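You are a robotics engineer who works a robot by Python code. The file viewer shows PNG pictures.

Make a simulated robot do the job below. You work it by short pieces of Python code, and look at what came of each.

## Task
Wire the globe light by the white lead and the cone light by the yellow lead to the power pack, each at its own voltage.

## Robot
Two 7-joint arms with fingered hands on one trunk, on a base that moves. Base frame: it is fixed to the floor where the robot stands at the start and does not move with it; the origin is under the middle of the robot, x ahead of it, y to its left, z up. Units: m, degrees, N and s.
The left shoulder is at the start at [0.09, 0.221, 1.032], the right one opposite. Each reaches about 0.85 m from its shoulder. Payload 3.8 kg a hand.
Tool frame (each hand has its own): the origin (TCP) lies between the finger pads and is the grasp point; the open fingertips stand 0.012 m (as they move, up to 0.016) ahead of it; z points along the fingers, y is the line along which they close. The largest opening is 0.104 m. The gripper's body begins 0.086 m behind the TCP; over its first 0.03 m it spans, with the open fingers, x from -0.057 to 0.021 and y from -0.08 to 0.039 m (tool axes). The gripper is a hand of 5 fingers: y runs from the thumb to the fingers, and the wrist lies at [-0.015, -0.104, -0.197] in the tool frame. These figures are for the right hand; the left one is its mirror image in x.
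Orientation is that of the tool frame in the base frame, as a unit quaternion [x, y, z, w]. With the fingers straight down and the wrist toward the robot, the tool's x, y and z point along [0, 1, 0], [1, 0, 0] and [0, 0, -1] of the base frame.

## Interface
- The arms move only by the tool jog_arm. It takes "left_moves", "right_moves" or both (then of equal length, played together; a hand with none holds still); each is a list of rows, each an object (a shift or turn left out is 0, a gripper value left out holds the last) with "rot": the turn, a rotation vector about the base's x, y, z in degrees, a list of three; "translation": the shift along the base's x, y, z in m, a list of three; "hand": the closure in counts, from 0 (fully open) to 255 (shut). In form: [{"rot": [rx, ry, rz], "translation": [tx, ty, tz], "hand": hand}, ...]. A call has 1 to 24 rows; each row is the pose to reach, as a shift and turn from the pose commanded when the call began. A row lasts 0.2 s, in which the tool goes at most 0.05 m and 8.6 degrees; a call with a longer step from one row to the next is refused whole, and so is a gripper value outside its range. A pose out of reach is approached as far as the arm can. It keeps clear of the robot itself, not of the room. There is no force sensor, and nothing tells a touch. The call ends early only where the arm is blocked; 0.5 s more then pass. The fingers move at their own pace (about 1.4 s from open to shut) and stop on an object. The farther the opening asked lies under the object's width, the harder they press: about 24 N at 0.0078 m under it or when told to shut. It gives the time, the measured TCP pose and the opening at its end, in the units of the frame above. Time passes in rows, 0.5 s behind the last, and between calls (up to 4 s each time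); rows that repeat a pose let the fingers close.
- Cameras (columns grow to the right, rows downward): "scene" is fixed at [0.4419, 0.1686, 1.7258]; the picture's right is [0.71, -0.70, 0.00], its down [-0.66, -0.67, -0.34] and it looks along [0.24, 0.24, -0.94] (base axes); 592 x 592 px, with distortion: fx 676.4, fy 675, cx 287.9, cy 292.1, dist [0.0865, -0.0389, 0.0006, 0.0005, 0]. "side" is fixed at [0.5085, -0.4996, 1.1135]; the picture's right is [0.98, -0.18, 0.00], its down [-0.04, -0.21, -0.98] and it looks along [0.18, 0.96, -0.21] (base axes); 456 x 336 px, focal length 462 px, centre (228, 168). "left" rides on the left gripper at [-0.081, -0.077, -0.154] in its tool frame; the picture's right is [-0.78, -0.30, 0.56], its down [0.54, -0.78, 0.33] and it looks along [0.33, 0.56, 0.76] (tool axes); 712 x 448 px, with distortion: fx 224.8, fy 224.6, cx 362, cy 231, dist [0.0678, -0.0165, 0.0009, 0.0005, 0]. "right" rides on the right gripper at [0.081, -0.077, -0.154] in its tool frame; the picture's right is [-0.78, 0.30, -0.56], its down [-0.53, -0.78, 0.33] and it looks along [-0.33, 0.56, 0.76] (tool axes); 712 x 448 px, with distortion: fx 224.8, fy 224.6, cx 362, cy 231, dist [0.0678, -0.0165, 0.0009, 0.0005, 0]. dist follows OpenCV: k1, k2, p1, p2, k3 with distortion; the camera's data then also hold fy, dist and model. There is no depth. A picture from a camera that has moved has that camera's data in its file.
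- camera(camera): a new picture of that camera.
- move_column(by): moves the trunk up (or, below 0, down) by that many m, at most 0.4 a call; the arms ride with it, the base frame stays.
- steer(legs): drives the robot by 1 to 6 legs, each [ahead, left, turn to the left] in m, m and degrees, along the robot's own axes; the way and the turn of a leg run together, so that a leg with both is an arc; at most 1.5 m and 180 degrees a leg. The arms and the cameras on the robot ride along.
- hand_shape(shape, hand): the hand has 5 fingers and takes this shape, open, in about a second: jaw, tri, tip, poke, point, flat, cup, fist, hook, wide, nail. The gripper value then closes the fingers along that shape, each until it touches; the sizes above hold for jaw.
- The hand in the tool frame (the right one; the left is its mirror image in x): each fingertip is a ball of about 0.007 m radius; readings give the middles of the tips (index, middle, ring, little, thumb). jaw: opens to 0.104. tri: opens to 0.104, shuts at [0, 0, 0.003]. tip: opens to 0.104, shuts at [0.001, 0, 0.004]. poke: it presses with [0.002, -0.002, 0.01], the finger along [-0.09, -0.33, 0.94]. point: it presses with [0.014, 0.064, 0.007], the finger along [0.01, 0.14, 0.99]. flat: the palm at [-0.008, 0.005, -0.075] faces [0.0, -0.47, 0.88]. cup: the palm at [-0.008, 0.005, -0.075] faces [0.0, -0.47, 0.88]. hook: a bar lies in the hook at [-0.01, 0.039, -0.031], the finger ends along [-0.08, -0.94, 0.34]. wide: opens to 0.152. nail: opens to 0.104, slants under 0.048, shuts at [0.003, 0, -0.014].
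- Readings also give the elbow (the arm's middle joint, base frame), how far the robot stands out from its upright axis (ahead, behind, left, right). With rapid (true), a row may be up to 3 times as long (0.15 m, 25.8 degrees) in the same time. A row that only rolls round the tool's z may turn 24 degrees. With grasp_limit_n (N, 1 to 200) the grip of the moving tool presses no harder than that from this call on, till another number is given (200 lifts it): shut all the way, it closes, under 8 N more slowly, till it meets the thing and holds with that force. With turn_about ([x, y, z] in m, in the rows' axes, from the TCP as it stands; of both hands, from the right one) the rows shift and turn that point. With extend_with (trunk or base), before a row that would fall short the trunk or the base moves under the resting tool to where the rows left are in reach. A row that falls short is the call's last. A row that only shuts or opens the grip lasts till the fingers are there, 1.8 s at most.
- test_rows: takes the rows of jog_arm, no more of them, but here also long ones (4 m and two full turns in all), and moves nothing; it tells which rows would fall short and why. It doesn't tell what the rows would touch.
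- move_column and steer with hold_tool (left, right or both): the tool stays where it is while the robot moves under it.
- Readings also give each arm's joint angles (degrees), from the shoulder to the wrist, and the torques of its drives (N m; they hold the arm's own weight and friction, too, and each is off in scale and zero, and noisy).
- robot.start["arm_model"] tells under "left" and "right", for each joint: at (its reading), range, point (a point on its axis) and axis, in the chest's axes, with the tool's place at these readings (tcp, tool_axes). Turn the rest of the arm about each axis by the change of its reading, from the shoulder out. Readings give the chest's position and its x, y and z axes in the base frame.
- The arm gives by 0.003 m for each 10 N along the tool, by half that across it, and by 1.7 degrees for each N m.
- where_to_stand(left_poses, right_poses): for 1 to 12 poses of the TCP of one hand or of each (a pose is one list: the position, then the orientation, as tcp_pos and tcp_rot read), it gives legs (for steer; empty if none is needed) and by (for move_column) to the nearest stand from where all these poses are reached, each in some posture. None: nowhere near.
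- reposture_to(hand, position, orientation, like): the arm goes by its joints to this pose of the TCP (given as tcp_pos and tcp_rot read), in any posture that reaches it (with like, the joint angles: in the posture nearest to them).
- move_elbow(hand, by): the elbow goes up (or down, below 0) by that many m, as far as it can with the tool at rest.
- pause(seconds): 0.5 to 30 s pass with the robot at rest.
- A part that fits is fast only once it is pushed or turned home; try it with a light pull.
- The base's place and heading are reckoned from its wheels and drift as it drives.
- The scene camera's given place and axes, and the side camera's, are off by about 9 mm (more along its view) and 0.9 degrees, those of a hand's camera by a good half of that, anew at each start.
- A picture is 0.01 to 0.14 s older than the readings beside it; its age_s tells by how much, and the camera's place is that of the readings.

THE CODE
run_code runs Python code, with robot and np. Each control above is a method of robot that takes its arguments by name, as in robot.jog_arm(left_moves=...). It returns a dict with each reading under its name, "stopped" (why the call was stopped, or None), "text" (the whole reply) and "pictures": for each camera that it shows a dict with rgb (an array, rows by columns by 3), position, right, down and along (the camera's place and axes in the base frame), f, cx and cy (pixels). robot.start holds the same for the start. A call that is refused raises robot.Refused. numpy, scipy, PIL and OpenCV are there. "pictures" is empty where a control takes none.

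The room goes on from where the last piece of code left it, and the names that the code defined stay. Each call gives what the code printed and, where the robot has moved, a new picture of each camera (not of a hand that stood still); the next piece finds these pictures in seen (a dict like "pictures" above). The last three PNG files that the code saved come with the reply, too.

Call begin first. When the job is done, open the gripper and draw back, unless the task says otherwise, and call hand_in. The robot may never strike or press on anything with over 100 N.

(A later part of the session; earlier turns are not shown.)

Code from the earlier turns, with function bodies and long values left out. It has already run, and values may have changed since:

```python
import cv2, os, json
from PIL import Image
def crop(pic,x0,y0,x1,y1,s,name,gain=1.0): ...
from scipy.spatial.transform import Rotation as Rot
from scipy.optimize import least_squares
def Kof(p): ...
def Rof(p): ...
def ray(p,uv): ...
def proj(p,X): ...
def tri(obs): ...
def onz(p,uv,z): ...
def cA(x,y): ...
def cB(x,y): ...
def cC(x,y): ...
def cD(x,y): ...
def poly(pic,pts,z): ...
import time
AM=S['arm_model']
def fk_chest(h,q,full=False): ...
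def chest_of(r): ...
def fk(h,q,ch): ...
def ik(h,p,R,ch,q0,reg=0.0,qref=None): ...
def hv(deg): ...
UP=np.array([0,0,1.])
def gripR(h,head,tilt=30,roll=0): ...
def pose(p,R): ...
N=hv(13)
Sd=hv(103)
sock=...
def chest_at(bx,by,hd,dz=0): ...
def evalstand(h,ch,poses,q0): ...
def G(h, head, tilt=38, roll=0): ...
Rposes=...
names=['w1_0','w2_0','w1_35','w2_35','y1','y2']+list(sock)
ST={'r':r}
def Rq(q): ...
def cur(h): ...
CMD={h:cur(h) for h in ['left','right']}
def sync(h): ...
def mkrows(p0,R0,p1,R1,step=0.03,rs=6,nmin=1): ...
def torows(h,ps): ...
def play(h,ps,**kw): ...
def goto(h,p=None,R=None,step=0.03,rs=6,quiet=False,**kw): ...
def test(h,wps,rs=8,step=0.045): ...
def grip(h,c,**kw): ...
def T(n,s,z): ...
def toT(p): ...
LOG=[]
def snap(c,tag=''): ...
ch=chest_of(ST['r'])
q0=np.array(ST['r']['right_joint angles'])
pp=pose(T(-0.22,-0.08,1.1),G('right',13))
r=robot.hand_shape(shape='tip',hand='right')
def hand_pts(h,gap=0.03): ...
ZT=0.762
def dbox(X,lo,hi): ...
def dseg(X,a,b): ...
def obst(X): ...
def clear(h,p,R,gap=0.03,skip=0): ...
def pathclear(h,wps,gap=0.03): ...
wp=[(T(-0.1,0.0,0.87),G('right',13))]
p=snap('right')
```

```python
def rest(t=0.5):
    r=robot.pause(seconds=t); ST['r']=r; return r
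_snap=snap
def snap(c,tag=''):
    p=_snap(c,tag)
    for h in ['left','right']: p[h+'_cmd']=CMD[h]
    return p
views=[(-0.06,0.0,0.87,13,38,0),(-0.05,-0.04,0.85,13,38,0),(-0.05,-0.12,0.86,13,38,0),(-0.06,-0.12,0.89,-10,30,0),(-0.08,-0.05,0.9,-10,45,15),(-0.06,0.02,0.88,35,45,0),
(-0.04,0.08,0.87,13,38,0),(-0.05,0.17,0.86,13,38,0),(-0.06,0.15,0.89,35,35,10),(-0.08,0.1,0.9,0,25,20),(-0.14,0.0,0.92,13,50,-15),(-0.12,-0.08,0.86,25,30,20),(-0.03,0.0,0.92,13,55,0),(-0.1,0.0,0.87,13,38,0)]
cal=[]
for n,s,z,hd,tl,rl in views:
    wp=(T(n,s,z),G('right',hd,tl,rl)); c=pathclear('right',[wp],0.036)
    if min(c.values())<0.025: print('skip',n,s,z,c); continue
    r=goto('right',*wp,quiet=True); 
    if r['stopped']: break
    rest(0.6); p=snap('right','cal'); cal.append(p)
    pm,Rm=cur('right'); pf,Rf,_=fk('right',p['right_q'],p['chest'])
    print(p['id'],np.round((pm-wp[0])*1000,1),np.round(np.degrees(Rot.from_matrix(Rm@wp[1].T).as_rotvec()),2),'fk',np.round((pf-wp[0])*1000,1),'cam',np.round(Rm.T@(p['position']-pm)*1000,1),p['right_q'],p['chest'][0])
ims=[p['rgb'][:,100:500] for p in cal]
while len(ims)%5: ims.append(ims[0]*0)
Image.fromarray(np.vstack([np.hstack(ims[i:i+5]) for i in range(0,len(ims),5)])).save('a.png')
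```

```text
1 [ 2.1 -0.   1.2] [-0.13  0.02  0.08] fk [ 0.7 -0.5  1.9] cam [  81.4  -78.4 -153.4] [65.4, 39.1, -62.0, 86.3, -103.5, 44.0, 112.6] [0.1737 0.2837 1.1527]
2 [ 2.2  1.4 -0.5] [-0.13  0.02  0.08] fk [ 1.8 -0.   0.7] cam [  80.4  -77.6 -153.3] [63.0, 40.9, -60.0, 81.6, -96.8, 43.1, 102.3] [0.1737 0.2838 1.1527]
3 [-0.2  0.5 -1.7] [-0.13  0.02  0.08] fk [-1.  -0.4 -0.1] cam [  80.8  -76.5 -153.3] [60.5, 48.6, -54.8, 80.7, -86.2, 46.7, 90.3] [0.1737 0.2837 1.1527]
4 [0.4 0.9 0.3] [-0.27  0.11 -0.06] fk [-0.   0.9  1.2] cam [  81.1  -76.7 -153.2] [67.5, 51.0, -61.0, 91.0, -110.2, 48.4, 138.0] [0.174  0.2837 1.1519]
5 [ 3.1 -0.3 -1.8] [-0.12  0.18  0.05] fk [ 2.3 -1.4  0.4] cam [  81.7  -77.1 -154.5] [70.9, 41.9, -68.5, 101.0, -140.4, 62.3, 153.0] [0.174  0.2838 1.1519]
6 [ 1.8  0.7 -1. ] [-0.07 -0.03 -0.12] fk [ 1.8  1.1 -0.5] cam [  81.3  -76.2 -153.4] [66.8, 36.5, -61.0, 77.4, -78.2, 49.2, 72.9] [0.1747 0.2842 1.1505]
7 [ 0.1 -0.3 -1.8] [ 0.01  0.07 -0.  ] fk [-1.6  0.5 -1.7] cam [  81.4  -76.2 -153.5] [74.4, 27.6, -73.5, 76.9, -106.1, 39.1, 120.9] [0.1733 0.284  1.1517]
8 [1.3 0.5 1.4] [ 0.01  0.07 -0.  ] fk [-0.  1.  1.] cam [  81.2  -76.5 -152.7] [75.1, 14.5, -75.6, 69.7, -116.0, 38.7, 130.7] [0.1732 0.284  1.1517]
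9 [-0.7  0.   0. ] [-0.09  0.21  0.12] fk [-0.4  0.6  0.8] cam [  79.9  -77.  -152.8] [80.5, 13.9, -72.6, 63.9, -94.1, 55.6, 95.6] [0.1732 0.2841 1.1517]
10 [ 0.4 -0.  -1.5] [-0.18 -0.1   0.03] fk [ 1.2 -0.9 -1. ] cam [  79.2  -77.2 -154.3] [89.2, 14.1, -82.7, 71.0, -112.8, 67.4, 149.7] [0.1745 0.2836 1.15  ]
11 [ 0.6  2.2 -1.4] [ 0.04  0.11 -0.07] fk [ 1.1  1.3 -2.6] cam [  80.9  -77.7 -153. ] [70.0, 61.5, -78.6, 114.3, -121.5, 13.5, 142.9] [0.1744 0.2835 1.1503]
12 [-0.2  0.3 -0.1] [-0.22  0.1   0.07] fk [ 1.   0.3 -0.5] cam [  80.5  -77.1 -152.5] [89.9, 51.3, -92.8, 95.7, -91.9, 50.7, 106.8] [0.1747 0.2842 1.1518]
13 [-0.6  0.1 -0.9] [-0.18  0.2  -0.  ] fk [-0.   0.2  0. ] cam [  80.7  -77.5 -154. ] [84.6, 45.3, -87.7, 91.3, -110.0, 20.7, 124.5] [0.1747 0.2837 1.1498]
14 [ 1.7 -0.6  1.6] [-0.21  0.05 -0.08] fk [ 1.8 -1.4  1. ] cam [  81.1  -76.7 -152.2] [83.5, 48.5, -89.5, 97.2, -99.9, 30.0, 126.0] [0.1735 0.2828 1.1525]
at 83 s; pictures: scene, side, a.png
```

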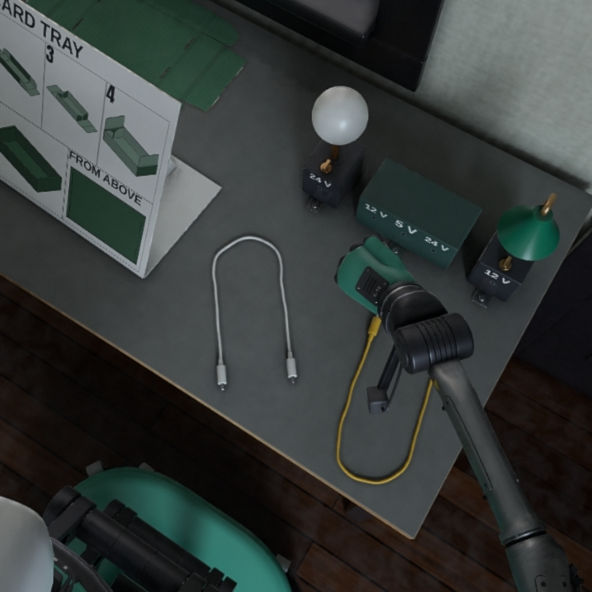

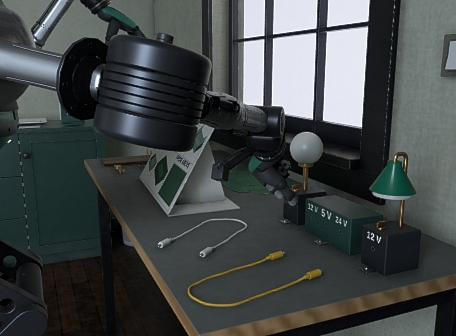

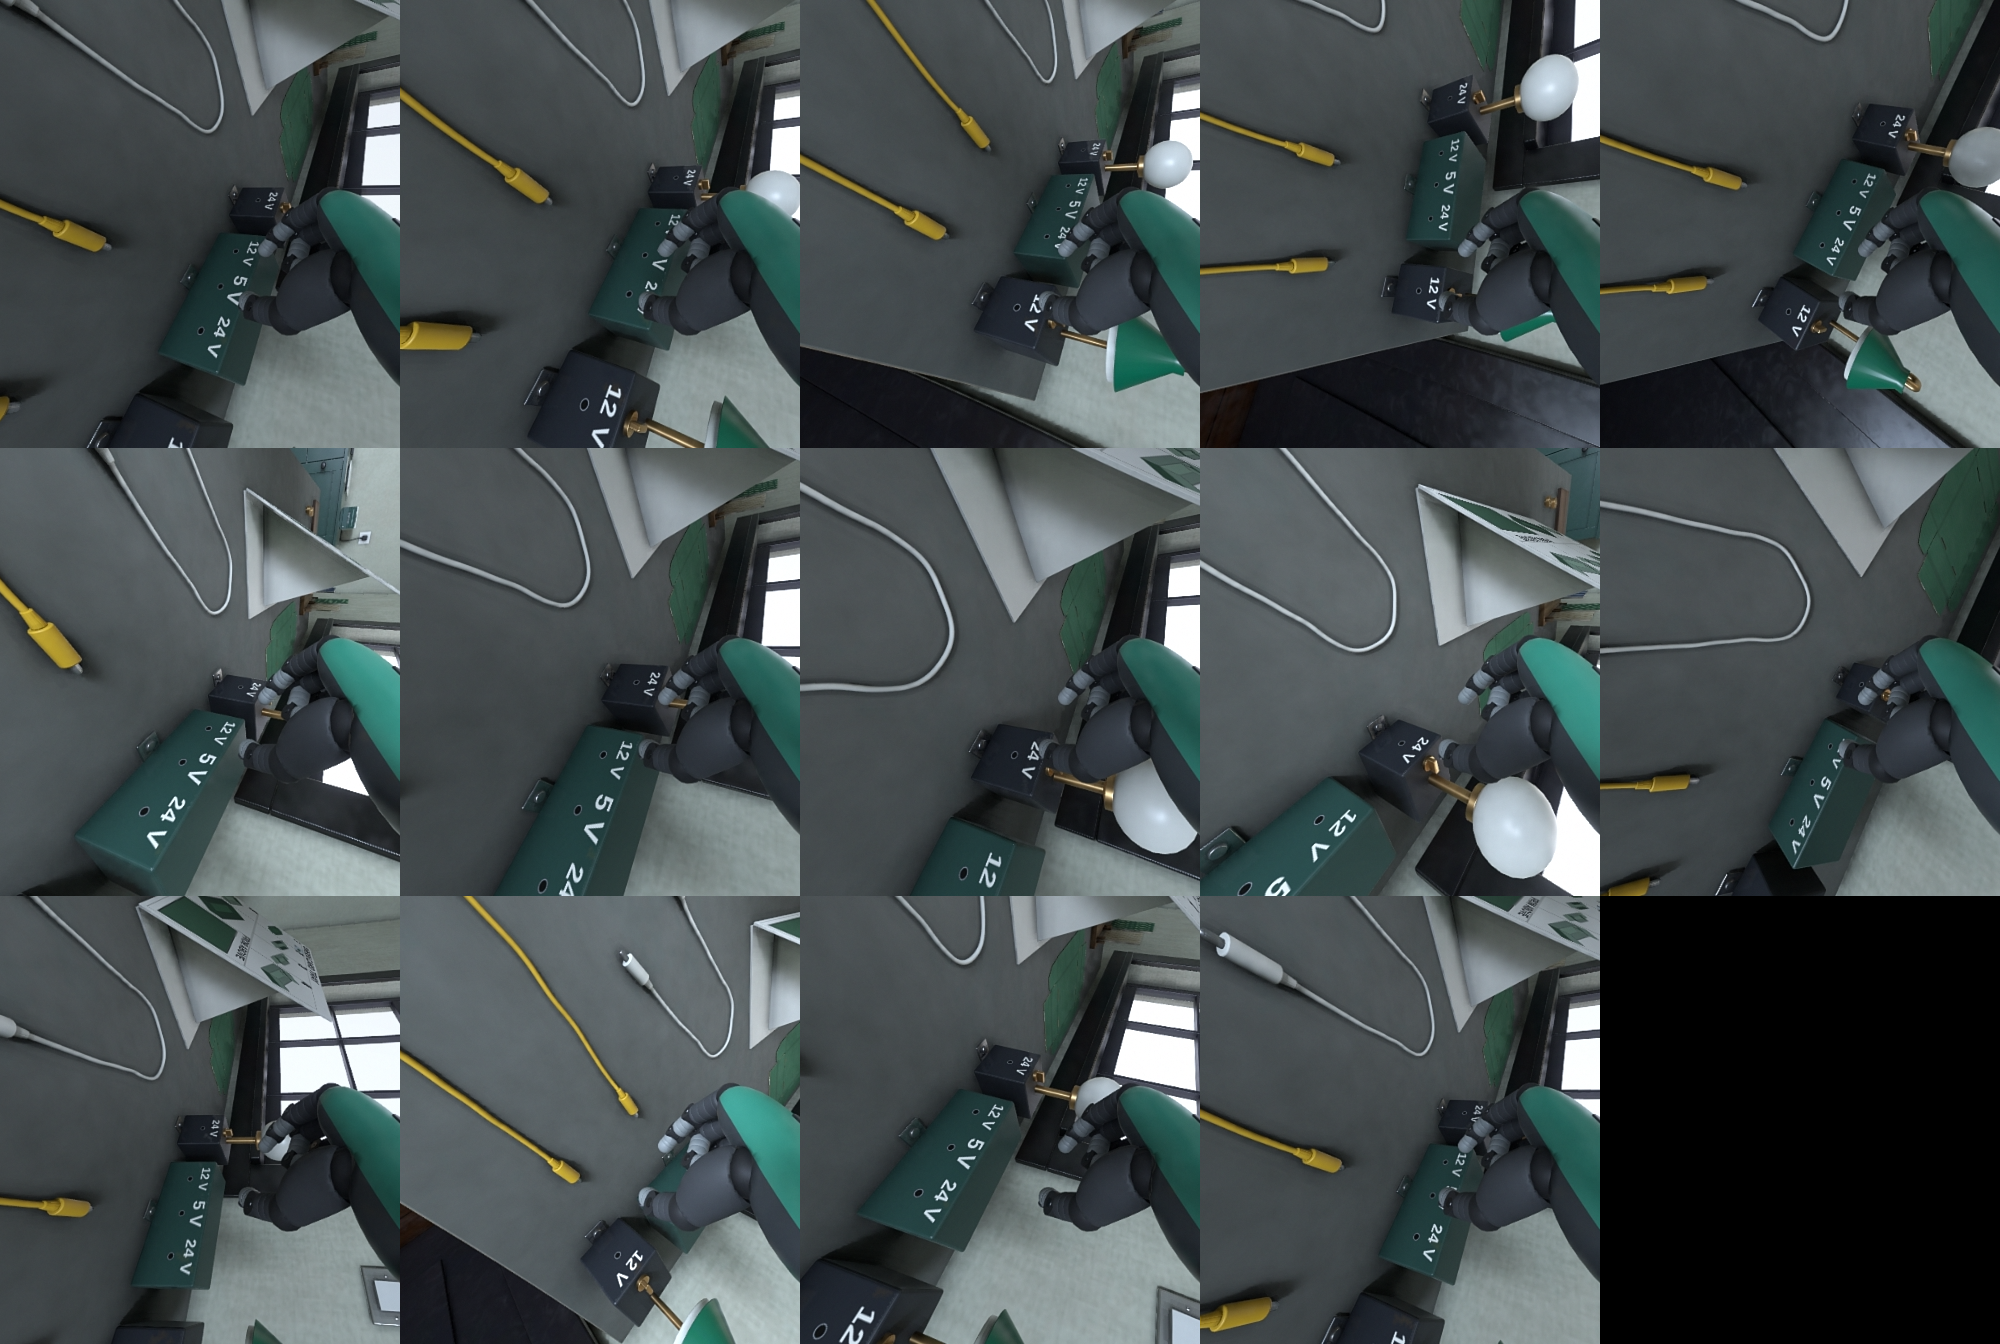

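```python
def rect(p,c,u,v,half=(0.012,0.012),res=0.0002):
    a=np.arange(-half[0],half[0]+1e-9,res);b=np.arange(-half[1],half[1]+1e-9,res)
    A,B=np.meshgrid(a,b); X=c+A[...,None]*u+B[...,None]*v
    uv=proj(p,X.reshape(-1,3)).reshape(A.shape+(2,)).astype(np.float32)
    return cv2.remap(p['rgb'].astype(np.float32),uv[...,0],uv[...,1],cv2.INTER_CUBIC,borderValue=0),a,b
def ringfind(p,c,half=0.014,res=0.0002,r0=0.0029,r1=0.0037):
    im,a,b=rect(p,c,-Sd,-UP,(half,half),res); g=im.mean(2)
    k=int(0.0055/res); yy,xx=np.mgrid[-k:k+1,-k:k+1]*res; rr=np.hypot(xx,yy)
    t=np.where(rr<r0,-1.0,np.where(rr<r1,1.6,0.0)).astype(np.float32)
    mmpx=np.linalg.norm(c-p['position'])/p['f']
    t=cv2.GaussianBlur(t,(0,0),0.5*mmpx/res*(1.8 if p.get('cam')=='left' else 1))
    m=cv2.matchTemplate(g,t,cv2.TM_CCOEFF_NORMED); _,mx,_,(j,i)=cv2.minMaxLoc(m)
    def sub(f0,f1,f2): return 0.5*(f0-f2)/(f0-2*f1+f2)
    if 0<i<m.shape[0]-1 and 0<j<m.shape[1]-1: di=sub(*m[i-1:i+2,j]);dj=sub(*m[i,j-1:j+2])
    else: di=dj=0;mx=0
    X=c-Sd*(a[0]+(j+dj+k)*res)-UP*(b[0]+(i+di+k)*res)
    vis=np.clip(255*(np.clip(im,0,255)/255)**0.7,0,255).astype(np.uint8).copy(); cv2.circle(vis,(int(j+k),int(i+k)),int(0.005/res),(255,0,0),1)
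    return proj(p,X),mx,vis,X
sock['p5']=np.array([0.8643,0.355,0.802])
SK=['globe','p12','p5','p24','cone']
def detect(pics,half=0.014,camf=lambda p:p):
    obs=[];rows=[]
    for p0 in pics:
        p=camf(p0); row=[]
        for k in SK:
            uv,mx,vis,X=ringfind(p,sock[k],half)
            inb=5<uv[0]<707 and 5<uv[1]<443
            cv2.putText(vis,'%d %.2f'%(p0['id'],mx),(2,12),0,0.45,(255,255,0),1); row.append(vis)
            if inb: obs.append((p0['id'],k,uv,mx))
        rows.append(np.vstack(row))
    return obs,np.hstack(rows)
obs,vis=detect(cal); Image.fromarray(vis).save('a.png')
```

```text
at 83 s; pictures: a.png
```

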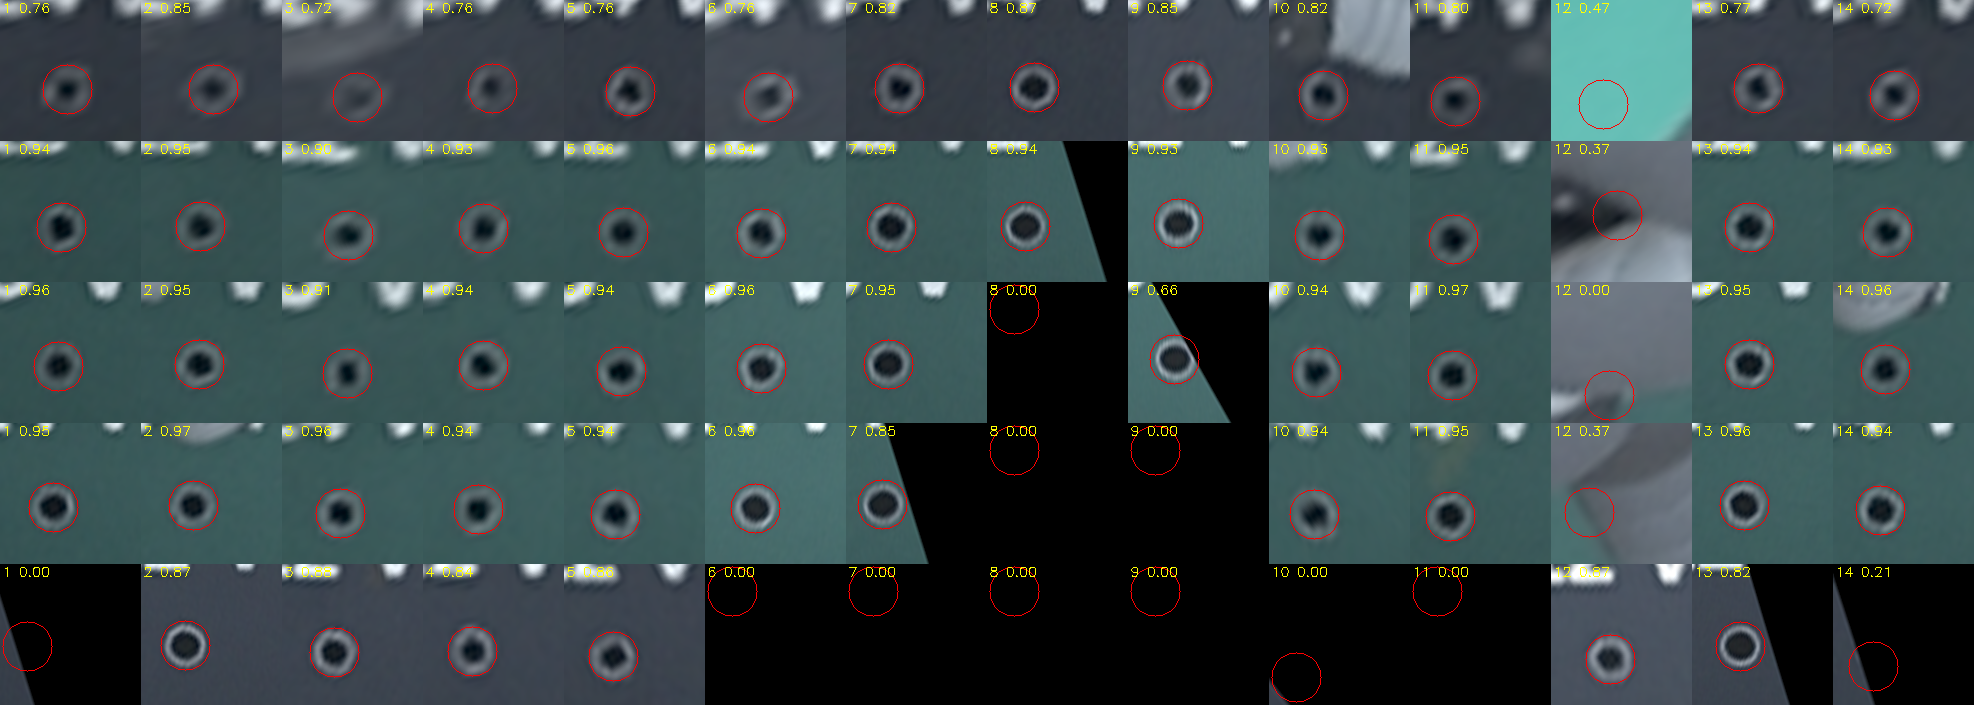

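```python
def nomHE(h):
    ps=[p for p in LOG if p['cam']==h]
    ts=[p[h+'_pose'][1].T@(p['position']-p[h+'_pose'][0]) for p in ps]
    Rs=Rot.from_matrix([p[h+'_pose'][1].T@Rof(p) for p in ps]).mean().as_matrix()
    return np.mean(ts,0),Rs
HE0={'right':nomHE('right')}; print(HE0)
def toolpose(p,h,src):
    if src=='cmd': return p[h+'_cmd']
    if src=='meas': return p[h+'_pose']
    if src=='fk': return fk(h,p[h+'_q'],p['chest'])[:2]
    if src=='cam':
        R=Rof(p)@HE0[h][1].T; return p['position']-R@HE0[h][0],R
    if src=='avg':
        L=[toolpose(p,h,s) for s in (['meas','cam'] if p['cam']==h else ['meas'])]
        return np.mean([l[0] for l in L],0),Rot.from_matrix([l[1] for l in L]).mean().as_matrix()
def withpose(p,pos,R):
    q=dict(p); q['position']=pos;q['right']=R[:,0];q['down']=R[:,1];q['along']=R[:,2]; return q
def camat(p,he,src):
    h=p['cam']; t,R=toolpose(p,h,src); return withpose(p,t+R@he[0],R@he[1])
good=[o for o in obs if o[3]>0.7]
def ba(src,good,h='right'):
    def un(x): return (HE0[h][0]+x[:3],HE0[h][1]@Rot.from_rotvec(x[3:6]).as_matrix()),{k:sock[k]+x[6+3*i:9+3*i] for i,k in enumerate(SK)}
    def f(x):
        he,sk=un(x); cams={i:camat(LOG[i],he,src) for i in set(o[0] for o in good)}
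        return np.r_[np.concatenate([proj(cams[i],sk[k])-uv for i,k,uv,m in good]),x[:3]/0.004*0.5,x[3:6]/0.008*0.5]
    s=least_squares(f,np.zeros(21),x_scale=0.001); he,sk=un(s.x)
    cov=np.linalg.inv(s.jac.T@s.jac)*np.mean(s.fun**2)
    print(src,'rms',np.sqrt(np.mean(s.fun[:-6]**2)).round(3),'he',s.x[:3]*1000,np.degrees(s.x[3:6]),'sd',np.sqrt(np.diag(cov))[:3]*1000)
    print(np.array([toT(sk[k]) for k in SK]))
    return he,sk,s
for src in ['cmd','meas','cam','fk','avg']: he,sk,s=ba(src,good)
```

```text
{'right': (array([ 0.0809, -0.0771, -0.1533]), array([[-0.7766, -0.5343, -0.3338],
       [ 0.2957, -0.777 ,  0.5557],
       [-0.5563,  0.3328,  0.7614]]))}
cmd rms 0.769 he [ 1.777  -1.1565 -1.9182] [-0.2737  0.637  -0.1951] sd [1.1698 1.0941 0.7848]
[[ 0.0026  0.1482  0.8   ]
 [ 0.002   0.0531  0.8003]
 [ 0.0031  0.0038  0.7999]
 [ 0.0029 -0.0462  0.7999]
 [ 0.0052 -0.1414  0.7983]]
meas rms 0.459 he [ 1.6597 -3.1703 -0.7335] [-0.1451  0.9007 -0.1676] sd [0.7081 0.6593 0.4766]
[[ 0.0037  0.147   0.8001]
 [ 0.0035  0.0523  0.8   ]
 [ 0.0037  0.0024  0.8   ]
 [ 0.0035 -0.0473  0.7999]
 [ 0.0046 -0.1419  0.7988]]
cam rms 0.384 he [ 1.2541 -3.522  -1.5255] [-0.0985  0.9043 -0.199 ] sd [0.6033 0.5606 0.4045]
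[[ 0.0047  0.1481  0.8001]
 [ 0.0047  0.0529  0.8   ]
 [ 0.0048  0.0029  0.7999]
 [ 0.0049 -0.0471  0.7998]
 [ 0.0027 -0.1422  0.8011]]
fk rms 0.361 he [ 0.2837 -2.2807 -2.6612] [ 0.2712  0.8833 -0.4295] sd [0.5763 0.5324 0.3867]
[[ 0.0018  0.1499  0.8024]
 [ 0.0032  0.0554  0.8019]
 [ 0.0039  0.0055  0.8017]
 [ 0.0047 -0.0445  0.8012]
 [ 0.0039 -0.1397  0.8022]]
avg rms 0.351 he [ 1.4523 -3.3457 -1.1247] [-0.1205  0.9022 -0.1829] sd [0.5526 0.514  0.3712]
[[ 0.0042  0.1476  0.8001]
 [ 0.0041  0.0526  0.8   ]
 [ 0.0042  0.0027  0.8   ]
 [ 0.0042 -0.0472  0.7998]
 [ 0.0037 -0.1421  0.7999]]
at 83 s; pictures: none, as the robot has not moved
```

```python
HE={'right':he}; sock=dict(sk)
def C(p): return camat(p,HE[p['cam']],'avg') if p['cam'] in HE else p
def basis(d):
    u=np.cross(d,UP);u/=np.linalg.norm(u); return u,np.cross(u,d)
def circ(c,d,r,n=48):
    u,v=basis(d); a=np.linspace(0,2*np.pi,n,endpoint=False); return c+r*(np.cos(a)[:,None]*u+np.sin(a)[:,None]*v)
DIM={'Rb':0.007,'Lb':0.028,'rt':0.00275,'Lt':0.0095}
def dvec(head,pitch): 
    return hv(head)*np.cos(np.radians(pitch))+UP*np.sin(np.radians(pitch))
def cyl_sil(p,a,b,r,nl=8,nc=7,ends=(1,1)):
    # silhouette points and outward 3D offsets of a cylinder from a to b
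    d=(b-a)/np.linalg.norm(b-a); o=p['position']; w=o-a; w=w-d*(w@d); D=np.linalg.norm(w); w/=D; u=np.cross(d,w)
    ph=np.arccos(r/D); X=[];Nn=[]
    for sg in (1,-1):
        nn=w*np.cos(ph)+sg*u*np.sin(ph)
        for t in np.linspace(0.15,0.85,nl): X.append(a+(b-a)*t+r*nn);Nn.append(nn)
    for e,(c,dd) in zip(ends,((a,-d),(b,d))):
        if not e: continue
        facing=(o-c)@dd>0
        for th in np.linspace(-1.0,1.0,nc):
            nn=(-w if facing else w)*np.cos(th)+u*np.sin(th); X.append(c+r*nn)
            tg=np.cross(d,nn); m=np.cross(tg,c+r*nn-o); m/=np.linalg.norm(m)
            if m@(c+r*nn-(a+b)/2)<0: m=-m
            Nn.append(m)
    return np.array(X),np.array(Nn)
def samp(img,uv):
    uv=uv.astype(np.float32); return cv2.remap(img,uv[...,0],uv[...,1],cv2.INTER_CUBIC,borderMode=cv2.BORDER_REPLICATE)
def feat(p,col):
    im=p['rgb'].astype(np.float32)
    return (im[...,0]+im[...,1])/2-im[...,2]*0.9 if col=='y' else im.mean(2)
def edges(p,F,X,Nn,rng=3,sign=1):
    uv=proj(p,X); n2=proj(p,X+Nn*1e-4)-uv; n2/=np.linalg.norm(n2,axis=1)[:,None]
    ts=np.arange(-rng,rng+.01,0.25); pr=samp(F,uv[:,None,:]+ts[None,:,None]*n2[:,None,:])
    from scipy.ndimage import gaussian_filter1d
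    g=-gaussian_filter1d(pr,2,axis=1,order=1,mode='nearest')*4
    g=g*sign if sign else np.abs(g)
    j=np.clip(g.argmax(1),1,len(ts)-2); i=np.arange(len(j)); den=g[i,j-1]-2*g[i,j]+g[i,j+1]
    dj=np.clip(0.5*(g[i,j-1]-g[i,j+1])/np.where(np.abs(den)<1e-6,-1e-6,den),-1,1)
    E=uv+(ts[j]+dj*0.25)[:,None]*n2; H,W=F.shape
    ok=(j>1)&(j<len(ts)-2)&(E[:,0]>2)&(E[:,0]<W-3)&(E[:,1]>2)&(E[:,1]<H-3)
    return E,n2,g[i,j]*ok
def fitplug(cams,c,head,pitch,col,dims=False,rngs=(8,5,3,2),thr=8,fixz=None):
    x=np.r_[c,head,pitch,DIM['Rb'],DIM['Lb']]; Fs=[feat(p,col) for p in cams]
    def sil(p,x):
        d=dvec(x[3],x[4]); return cyl_sil(p,x[:3]-d*x[6]/2,x[:3]+d*x[6]/2,x[5])
    for rg in rngs:
        Es=[edges(p,F,*sil(p,x),rng=rg) for p,F in zip(cams,Fs)]
        def f(y):
            out=[(((proj(p,sil(p,y)[0])-E)*n2).sum(1))[g>thr] for p,(E,n2,g) in zip(cams,Es)]
            w=0 if dims else 1e5
            return np.r_[np.concatenate(out),(y[5]-DIM['Rb'])*w,(y[6]-DIM['Lb'])*w,(y[4]-pitch)*0.02,((y[2]-fixz)*3e3 if fixz else 0)]
        s=least_squares(f,x,x_scale=[1e-3]*3+[1,1,1e-3,1e-3],loss='soft_l1',f_scale=0.4); x=s.x
    print('fit',x,'T',toT(x[:3]),'med res',np.median(np.abs(s.fun)).round(2),'n',len(s.fun))
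    return x
def drawplug(p,c,d,half=40,s=5,gain=1.3,extra=(),center=None,draw=True):
    uv0=proj(p,c if center is None else center); x0=int(uv0[0])-half;y0=int(uv0[1])-half
    M=np.array([[s,0,-s*x0],[0,s,-s*y0]],float)
    im=cv2.warpAffine(p['rgb'],M,(2*half*s,2*half*s),flags=cv2.INTER_CUBIC); im=(255*(im/255.)**(1/gain)).astype(np.uint8).copy()
    def tf(X): return ((proj(p,X)-[x0,y0])*s).reshape(-1,2)
    if draw:
        fr=c+d*DIM['Lb']/2
        for a,b,r in ((c-d*DIM['Lb']/2,fr,DIM['Rb']),(fr,fr+d*DIM['Lt'],DIM['rt'])):
            hull=cv2.convexHull(tf(np.r_[circ(a,d,r),circ(b,d,r)]).astype(np.float32))
            cv2.polylines(im,[np.round(hull*16).astype(np.int32)],True,(255,0,0),1,cv2.LINE_AA,4)
    for X in extra:
        cv2.polylines(im,[np.round(tf(X)*16).astype(np.int32)],True,(0,255,255),1,cv2.LINE_AA,4)
    cv2.putText(im,'%s %s (%d,%d)'%(p.get('cam',''),p.get('id',''),x0,y0),(2,14),0,0.5,(255,255,0),1)
    return im
def sheet(ims,name,n=4):
    ims=list(ims)
    while len(ims)%n and len(ims)>n: ims.append(ims[0]*0)
    Image.fromarray(np.vstack([np.hstack(ims[i:i+n]) for i in range(0,len(ims),n)])).save(name)
cams=[C(LOG[i]) for i in [0,1,2,3,4,5,6,10,11,12,14]]
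y1=fitplug(cams,np.array([0.741,0.291,0.767]),27,0,'y',dims=True)
DIM['Rb'],DIM['Lb']=y1[5],y1[6]
sheet([drawplug(p,y1[:3],dvec(y1[3],y1[4])) for p in cams],'a.png')
```

```text
code16:14: RuntimeWarning: invalid value encountered in arccos
  ph=np.arccos(r/D); X=[];Nn=[]
fit [ 0.7426  0.2948  0.7659 25.845   0.4328  0.0061  0.0282] T [-0.1321 -0.0312  0.7659] med res 0.36 n 285
at 83 s; pictures: a.png
```

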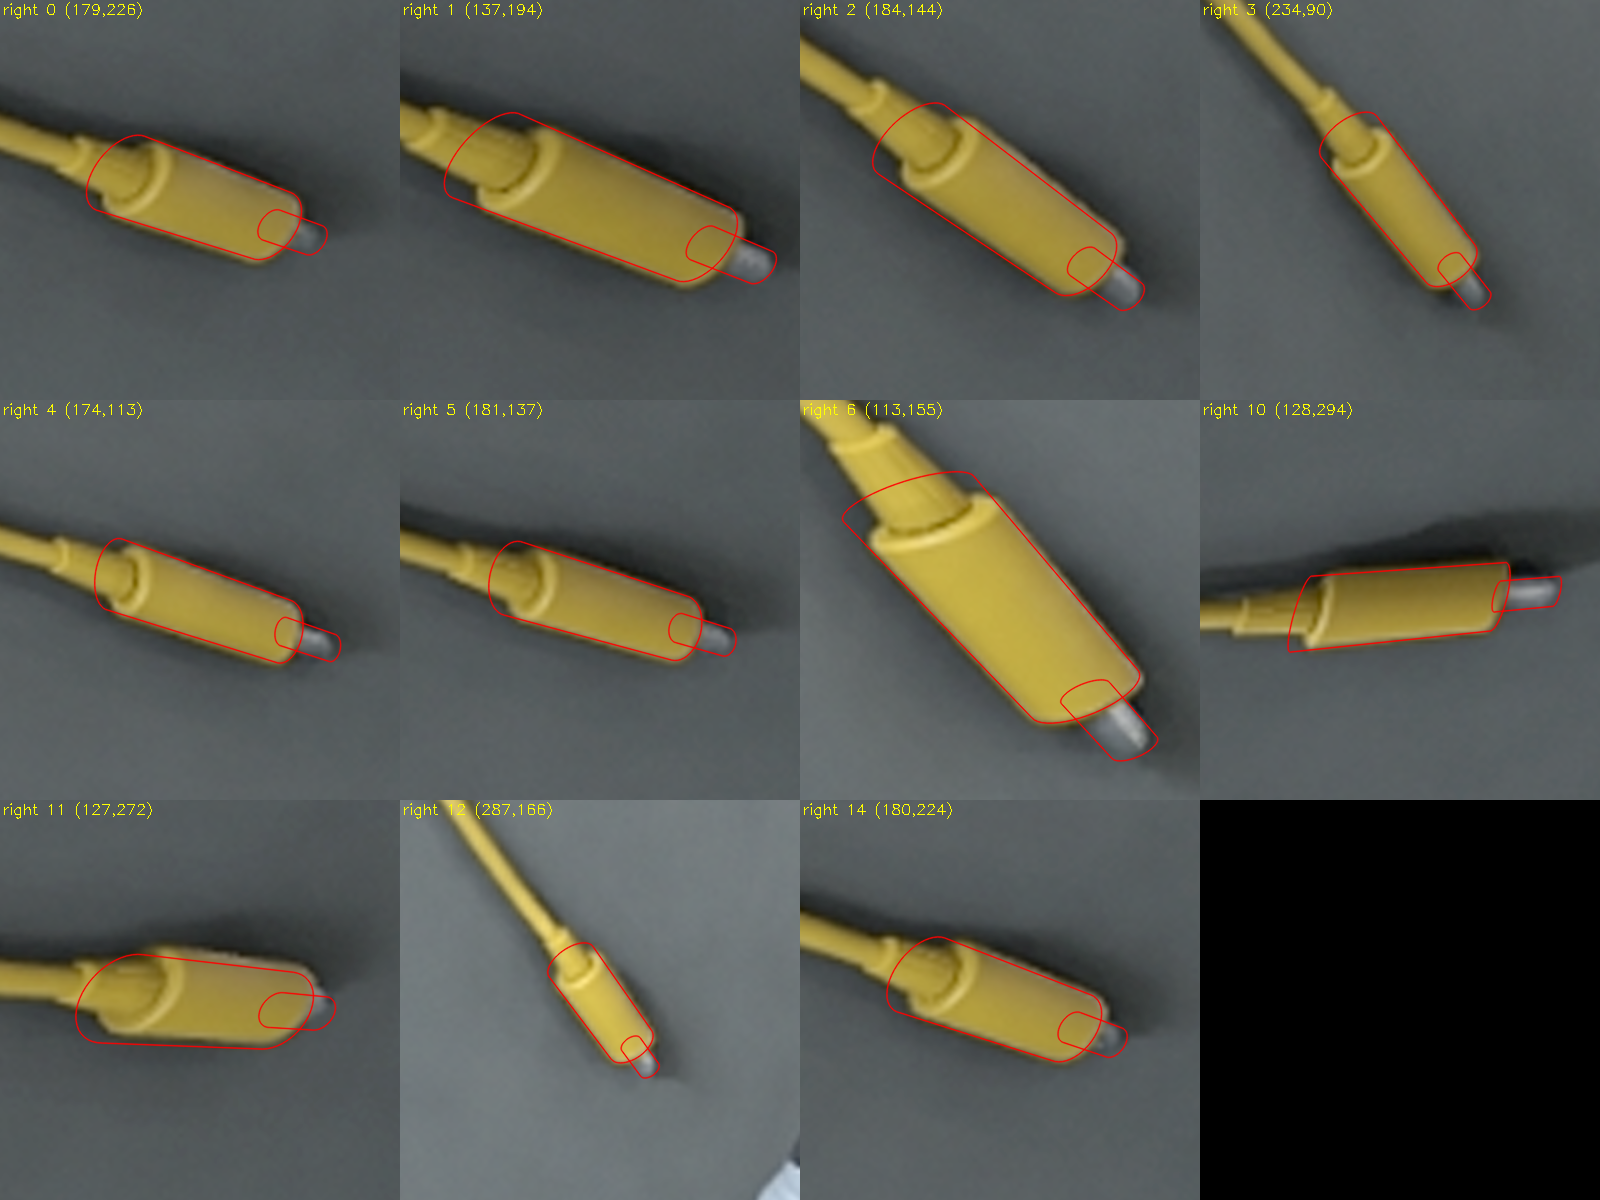

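```python
DIM.update(Rb=0.0062,Lb=0.0252,rt=0.00275,Lt=0.0095); ZT=0.760
def fitplug(cams,c,head,pitch,col,rngs=(6,4,2.5,2),thr=8,fixz=None,ends=(0,1),pw=0.02,mask=None):
    x=np.r_[c,head,pitch]; Fs=[feat(p,col) for p in cams]
    def sil(p,x):
        d=dvec(x[3],x[4]); return cyl_sil(p,x[:3]-d*DIM['Lb']/2,x[:3]+d*DIM['Lb']/2,DIM['Rb'],ends=ends)
    for rg in rngs:
        Es=[edges(p,F,*sil(p,x),rng=rg) for p,F in zip(cams,Fs)]
        if mask: Es=[(E,n2,g*mask(p,E)) for p,(E,n2,g) in zip(cams,Es)]
        def f(y):
            out=[(((proj(p,sil(p,y)[0])-E)*n2).sum(1))[g>thr] for p,(E,n2,g) in zip(cams,Es)]
            return np.r_[np.concatenate(out),(y[4]-pitch)*pw,((y[2]-fixz)*3e3 if fixz else 0),(y[:3]-c)*20]
        s=least_squares(f,x,x_scale=[1e-3]*3+[1,1],loss='soft_l1',f_scale=0.4); x=s.x
    print('fit',x,'T',toT(x[:3]),'med res',np.median(np.abs(s.fun)).round(2),'n',len(s.fun))
    return x
cams=[C(LOG[i]) for i in [1,2,3,4,5,6,10,12]]
y1=fitplug(cams,y1[:3]+0.0015*hv(26),26,0,'y')
cams2=[C(LOG[i]) for i in [2,3,4,5,12,0,14]]
y2=fitplug(cams2,np.array([0.786,0.205,0.766]),26,0,'y',rngs=(10,6,4,2.5,2))
sheet([drawplug(p,y1[:3],dvec(y1[3],y1[4])) for p in cams]+[drawplug(p,y2[:3],dvec(y2[3],y2[4])) for p in cams2],'a.png',5)
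```

```text
fit [ 0.744   0.2955  0.7659 25.4396  1.0435] T [-0.1306 -0.0309  0.7659] med res 0.32 n 189
fit [ 0.7859  0.2051  0.766  25.0299 -0.7321] T [-0.1101 -0.1284  0.766 ] med res 0.22 n 166
at 83 s; pictures: a.png
```

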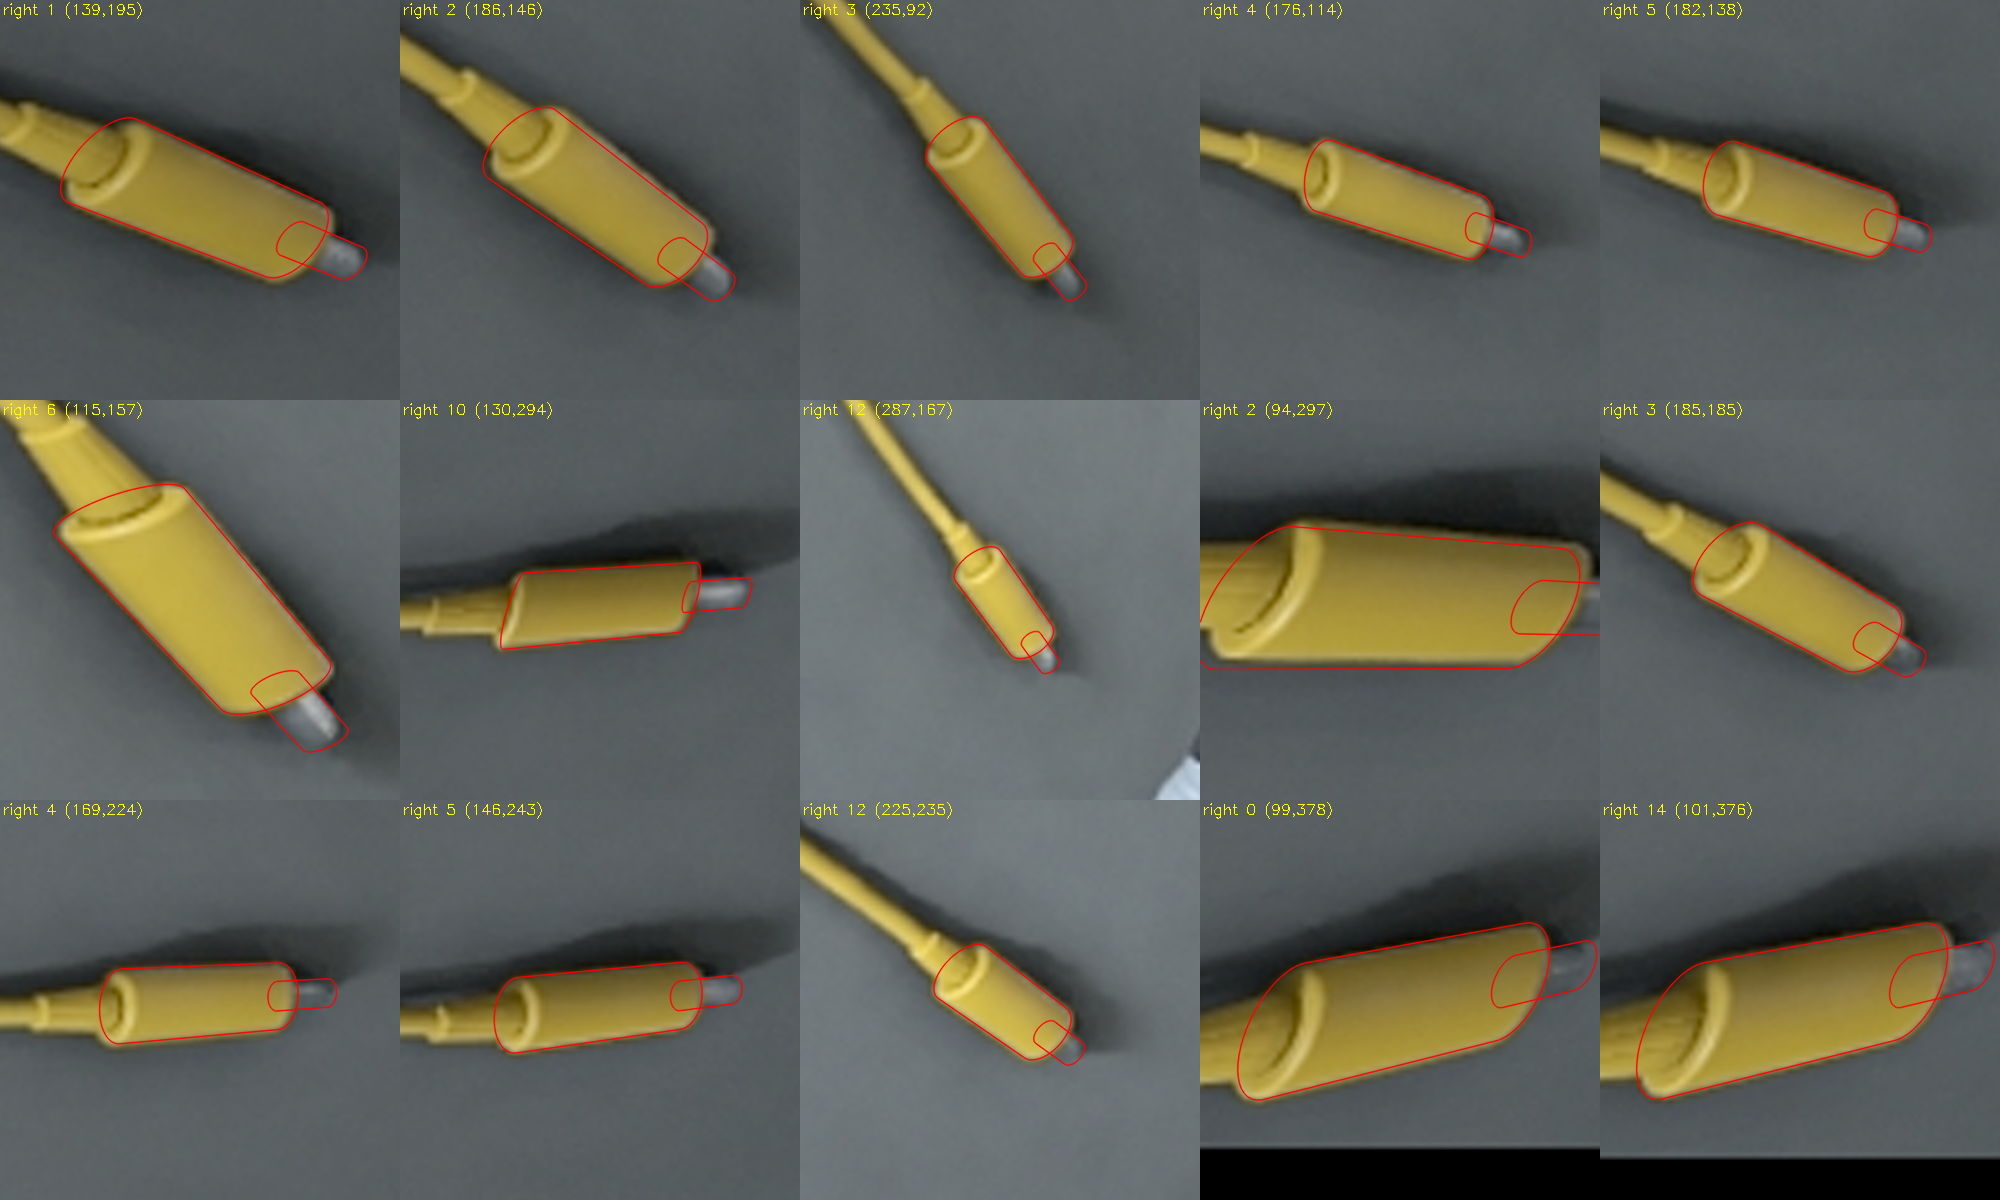

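```python
O=sock['p5']*np.array([1,1,0])-0.0*Sd   # table frame now starts at the measured 5 V socket
Mx=np.diag([-1,1,1.])
HE0['left']=(Mx@HE0['right'][0],Mx@HE0['right'][1]@Mx)
pl=snap('left'); print(nomHE('left'),HE0['left'])
Image.fromarray(pl['rgb']).save('a.png')
PIN=np.array([0,0,0.0035])
def tcp_for(c,R): return c-R@PIN
def occl(o,x,sph):
    c,rr=sph; return (dseg(c,o,x)-rr).min()
def sphs(h,p,R,gap=0.012):
    q,rr=hand_pts(h,gap); return p+q@R.T,rr
def arm_sph(h,q,ch):
    _,_,pts=fk(h,q,ch); a,b=pts[3],pts[5]
    return np.array([a]+[a+(b-a)*t for t in np.linspace(0.2,0.85,6)]),np.array([0.075]+[0.04]*6)
def ssd(A,B): return (np.linalg.norm(A[0][:,None]-B[0][None],axis=2)-A[1][:,None]-B[1][None]).min()
def obs_search(k,ntry=12,seed=0,qL0=(60,45,55,95,105,-45,-110)):
    rng=np.random.default_rng(seed); tgt=sock[k]-0.004*N; ch=chest_of(ST['r']); Rr=G('right',13)
    RS=[sphs('right',tcp_for(sock[k]-d*N,Rr),Rr) for d in (0.016,0.04,0.08)]
    RA=(np.vstack([x[0] for x in RS]),np.concatenate([x[1] for x in RS]))
    rg=np.array(AM['left']['range']); out=[]
    def info(q):
        p,R,pts=fk('left',q,ch); o=p+R@HE0['left'][0]; Rc=R@HE0['left'][1]; v=Rc.T@(tgt-o); D=np.linalg.norm(v); v/=D
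        S_=sphs('left',p,R,0.0); A=arm_sph('left',q,ch); allS=(np.vstack([S_[0],A[0]]),np.r_[S_[1],A[1]])
        cl=min(float((vv-allS[1]).min()) for vv in obst(allS[0]).values()); hh=ssd(allS,RA)
        w=o-tgt; az=np.degrees(np.arctan2(w@Sd,-w@N)); el=np.degrees(np.arcsin(w[2]/D))
        return dict(D=D,ax=np.degrees(np.arctan2(v[0],v[2])),ay=np.degrees(np.arctan2(v[1],v[2])),cl=cl,hh=hh,az=az,el=el,mg=np.min(np.minimum(q-rg[:,0],rg[:,1]-q)),o=toT(o),tcp=toT(p),elb=toT(pts[3]))
    def f(q):
        I=info(q); r=lambda x:max(x,0)
        return np.array([I['D']*10,r(12-I['ax'])*.2,r(I['ax']-48)*.2,r(abs(I['ay'])-33)*.2,r(0.03-I['cl'])*300,r(0.03-I['hh'])*300,r(58-I['az'])*.15,r(I['az']-75)*.15,r(I['el']-30)*.15,r(15-I['mg'])*.2,r(I['elb'][1]*-1+0.25)*10])
    for i in range(ntry):
        q0=np.clip(np.array(qL0)+rng.normal(0,1,7)*[15,15,20,15,40,30,50],rg[:,0]+5,rg[:,1]-5)
        s=least_squares(f,q0,bounds=(rg[:,0],rg[:,1]),x_scale=10,max_nfev=60); out.append((s.cost,s.x,info(s.x)))
    out.sort(key=lambda x:x[0]); return out
t0=time.time(); OB={}
for k in ['p12','globe']:
    OB[k]=obs_search(k)
    for c,q,I in OB[k][:4]: print(k,round(c,2),np.round(q),{a:np.round(b,3) for a,b in I.items()})
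    print(time.time()-t0)
```

```text
(array([-0.081 , -0.076 , -0.1546]), array([[-0.776 ,  0.5334,  0.3365],
       [-0.2952, -0.7787,  0.5536],
       [ 0.5573,  0.3302,  0.7618]])) (array([-0.0809, -0.0771, -0.1533]), array([[-0.7766,  0.5343,  0.3338],
       [-0.2957, -0.777 ,  0.5557],
       [ 0.5563,  0.3328,  0.7614]]))
p12 6.87 [  45.   27.  -23.   95.   77.  -53. -111.] {'D': np.float64(0.351), 'ax': np.float64(32.15), 'ay': np.float64(-13.757), 'cl': np.float64(0.029), 'hh': np.float64(0.099), 'az': np.float64(50.203), 'el': np.float64(30.65), 'mg': np.float64(49.007), 'o': array([-0.198,  0.282,  0.979]), 'tcp': array([-0.055,  0.159,  1.003]), 'elb': array([-0.476,  0.425,  0.95 ])}
p12 7.0 [  37.   30.  -32.  110.   55.  -70. -157.] {'D': np.float64(0.362), 'ax': np.float64(18.03), 'ay': np.float64(0.877), 'cl': np.float64(0.03), 'hh': np.float64(0.03), 'az': np.float64(51.644), 'el': np.float64(30.217), 'mg': np.float64(14.994), 'o': array([-0.198,  0.295,  0.982]), 'tcp': array([-0.137,  0.126,  0.921]), 'elb': array([-0.507,  0.436,  0.932])}
p12 7.11 [  47.   19.  -14.   89.   84.  -66. -116.] {'D': np.float64(0.365), 'ax': np.float64(38.861), 'ay': np.float64(-7.045), 'cl': np.float64(0.029), 'hh': np.float64(0.123), 'az': np.float64(52.903), 'el': np.float64(33.507), 'mg': np.float64(42.158), 'o': array([-0.188,  0.293,  1.001]), 'tcp': array([-0.063,  0.152,  1.029]), 'elb': array([-0.459,  0.394,  0.948])}
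p12 7.16 [  35.   36.  -23.  111.   97.  -43. -157.] {'D': np.float64(0.362), 'ax': np.float64(43.888), 'ay': np.float64(-33.431), 'cl': np.float64(0.029), 'hh': np.float64(0.116), 'az': np.float64(50.746), 'el': np.float64(30.245), 'mg': np.float64(15.298), 'o': array([-0.202,  0.292,  0.982]), 'tcp': array([-0.133,  0.133,  1.058]), 'elb': array([-0.523,  0.467,  0.943])}
5.7734153270721436
globe 7.11 [  30.   40.  -19.  111.   81.  -53. -158.] {'D': np.float64(0.345), 'ax': np.float64(26.549), 'ay': np.float64(-18.797), 'cl': np.float64(0.029), 'hh': np.float64(0.055), 'az': np.float64(48.076), 'el': np.float64(30.161), 'mg': np.float64(13.987), 'o': array([-0.204,  0.367,  0.974]), 'tcp': array([-0.121,  0.197,  0.989]), 'elb': array([-0.543,  0.484,  0.945])}
globe 7.24 [  26.   27.   -7.  111.   78.  -58. -158.] {'D': np.float64(0.343), 'ax': np.float64(31.041), 'ay': np.float64(-25.977), 'cl': np.float64(0.029), 'hh': np.float64(0.071), 'az': np.float64(47.213), 'el': np.float64(29.558), 'mg': np.float64(14.13), 'o': array([-0.206,  0.364,  0.969]), 'tcp': array([-0.114,  0.204,  1.014]), 'elb': array([-0.549,  0.433,  0.906])}
globe 7.27 [  43.   21.   -1.   88.   99.  -94. -135.] {'D': np.float64(0.363), 'ax': np.float64(48.586), 'ay': np.float64(15.386), 'cl': np.float64(0.029), 'hh': np.float64(0.099), 'az': np.float64(50.747), 'el': np.float64(31.866), 'mg': np.float64(20.793), 'o': array([-0.199,  0.383,  0.992]), 'tcp': array([-0.145,  0.205,  1.028]), 'elb': array([-0.475,  0.407,  0.94 ])}
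globe 7.71 [  49.    1.   22.   88.   75. -102. -138.] {'D': np.float64(0.383), 'ax': np.float64(48.843), 'ay': np.float64(-14.905), 'cl': np.float64(0.029), 'hh': np.float64(0.155), 'az': np.float64(55.56), 'el': np.float64(34.28), 'mg': np.float64(13.299), 'o': array([-0.183,  0.406,  1.016]), 'tcp': array([-0.093,  0.25 ,  1.076]), 'elb': array([-0.443,  0.323,  0.946])}
10.394967555999756
at 83 s; pictures: a.png
```

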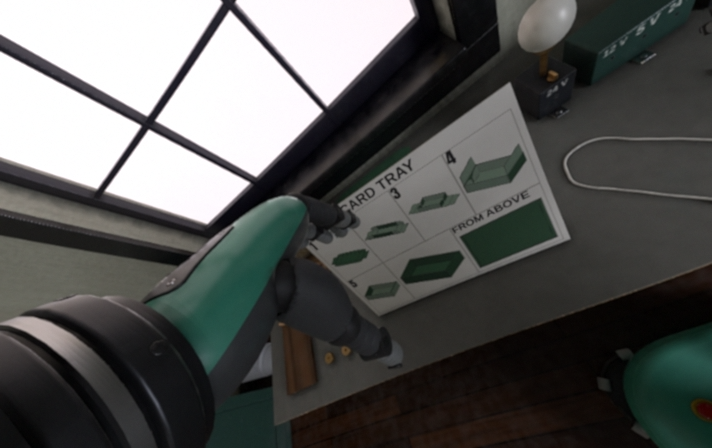

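```python
def obs_search2(k,ns=6000,seed=0,azr=(45,80),elr=(5,45),Dr=(0.12,0.28),nik=40,mincl=0.022):
    rng=np.random.default_rng(seed); tgt=sock[k]-0.004*N; ch=chest_of(ST['r']); Rr=G('right',13)
    RS=[sphs('right',tcp_for(sock[k]-d*N,Rr),Rr) for d in (0.016,0.04,0.08)]
    RA=(np.vstack([x[0] for x in RS]),np.concatenate([x[1] for x in RS])); cand=[]
    for i in range(ns):
        D=rng.uniform(*Dr);az=np.radians(rng.uniform(*azr));el=np.radians(rng.uniform(*elr))
        w=(-N*np.cos(az)+Sd*np.sin(az))*np.cos(el)+UP*np.sin(el); o=tgt+D*w
        ax=rng.uniform(12,50);ay=rng.uniform(-36,36)
        v=np.array([np.tan(np.radians(ax)),np.tan(np.radians(ay)),1]);v/=np.linalg.norm(v)
        R0=Rot.align_vectors([-w],[v])[0].as_matrix(); Rc=Rot.from_rotvec(w*rng.uniform(0,2*np.pi)).as_matrix()@R0
        R=Rc@HE0['left'][1].T; p=o-R@HE0['left'][0]; S_=sphs('left',p,R,0.0)
        hh=ssd(S_,RA)
        if hh<mincl: continue
        cl=min(float((vv-S_[1]).min()) for vv in obst(S_[0]).values())
        if cl<mincl: continue
        cand.append((D,np.degrees(az),np.degrees(el),ax,ay,cl,hh,p,R))
    cand.sort(key=lambda c:c[0]-0.001*c[1]+0.0005*c[2]); out=[]
    for c in cand[:nik]:
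        best=None
        for q0 in ([50,20,0,80,90,-60,-100],[50,20,0,80,-90,60,80],[50,20,0,80,0,-60,0]):
            q,e,m=ik('left',c[7],c[8],ch,np.array(q0,float))
            if e<0.05 and m>5:
                A=arm_sph('left',q,ch); acl=min(float((vv-A[1]).min()) for vv in obst(A[0]).values())
                if acl>0.02: best=(q,m,acl);break
        if best: out.append(c+best)
        if len(out)>=5: break
    print(k,len(cand),'candidates')
    for c in out: print(np.round(c[:7],3),'tcp',toT(c[7]),np.round(c[9]),round(c[10]),round(c[11],3))
    return out
t0=time.time()
for k in ['p12','globe','p24','cone']:
    OB[k]=obs_search2(k); print(time.time()-t0)
```

```text
p12 32 candidates
[  0.232  45.028  26.037  35.046 -34.846   0.024   0.03 ] tcp [-0.0066  0.1046  0.9821] [  40.   15.  -30.   88.   58.  -22. -123.] 38 0.058
[  0.229  47.396  40.411  34.643 -27.948   0.033   0.028] tcp [0.0296 0.0671 0.9704] [  57.    9.  -34.   71.   55.  -41. -113.] 32 0.057
[  0.234  49.178  37.34   40.343 -30.633   0.023   0.027] tcp [-0.1939  0.057   0.8257] [ 110.   26. -138.   92.  -14.   19.  -93.] 9 0.065
[ 0.257 67.531 36.828 39.866 34.317  0.027  0.032] tcp [-0.1504  0.1342  0.8115] [ 80.  29. -83.  76. -91.  81.  -9.] 34 0.044
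[ 0.262 73.641 40.262 49.132 35.831  0.034  0.024] tcp [-0.1533  0.0823  0.9265] [  95.    7. -102.   31.  -31.  104.   -5.] 11 0.031
9.980132818222046
globe 240 candidates
33.34236001968384
p24 190 candidates
[  0.159  46.873   7.961  46.979 -14.577   0.028   0.036] tcp [0.0484 0.0317 0.9181] [ 59.  -2. -46.  29.  10.  41. -20.] 21 0.051
[  0.164  53.084  25.916  42.928 -32.934   0.048   0.034] tcp [0.0776 0.0085 0.9309] [  60.   -9.  -24.   39.  105.  -18. -155.] 14 0.086
[  0.174  50.26   23.014  42.26  -19.394   0.06    0.025] tcp [ 0.0499 -0.0106  0.9354] [  56.   -8.  -24.   44.  107.  -28. -157.] 15 0.078
[  0.177  51.143  22.206  46.026 -20.561   0.068   0.022] tcp [ 0.0243 -0.0254  0.9569] [ 58.   1. -43.  50. -42.  27.   2.] 24 0.07
[  0.196  57.025  10.913  45.932 -17.506   0.042   0.025] tcp [-0.0205 -0.0034  0.959 ] [ 53.   5. -40.  51. -33.  46. -15.] 28 0.033
47.04242181777954
cone 284 candidates
[  0.179  50.019  10.931  48.69  -31.05    0.042   0.06 ] tcp [ 0.0566 -0.0182  0.909 ] [ 64. -10. -58.  25.  45.  32. -44.] 13 0.102
[  0.192  56.624  13.854  38.578 -35.04    0.029   0.042] tcp [ 0.0582 -0.0408  0.9238] [ 70.  -6. -72.  31.  47.  22. -51.] 17 0.113
[  0.196  57.025  10.913  45.932 -17.506   0.037   0.025] tcp [-0.021  -0.0982  0.959 ] [ 62.  -7. -51.  34. -18.  44. -28.] 16 0.11
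[  0.201  59.681  12.493  49.846 -34.262   0.049   0.062] tcp [ 0.025  -0.0457  0.9641] [ 61.  -6. -47.  34.  -2.  38. -31.] 17 0.097
[  0.193  49.936   9.939  49.039 -28.105   0.039   0.059] tcp [ 0.0266 -0.0326  0.9398] [ 54.  -7. -43.  40.  12.  30. -41.] 16 0.101
54.44126009941101
at 83 s; pictures: none, as the robot has not moved
```

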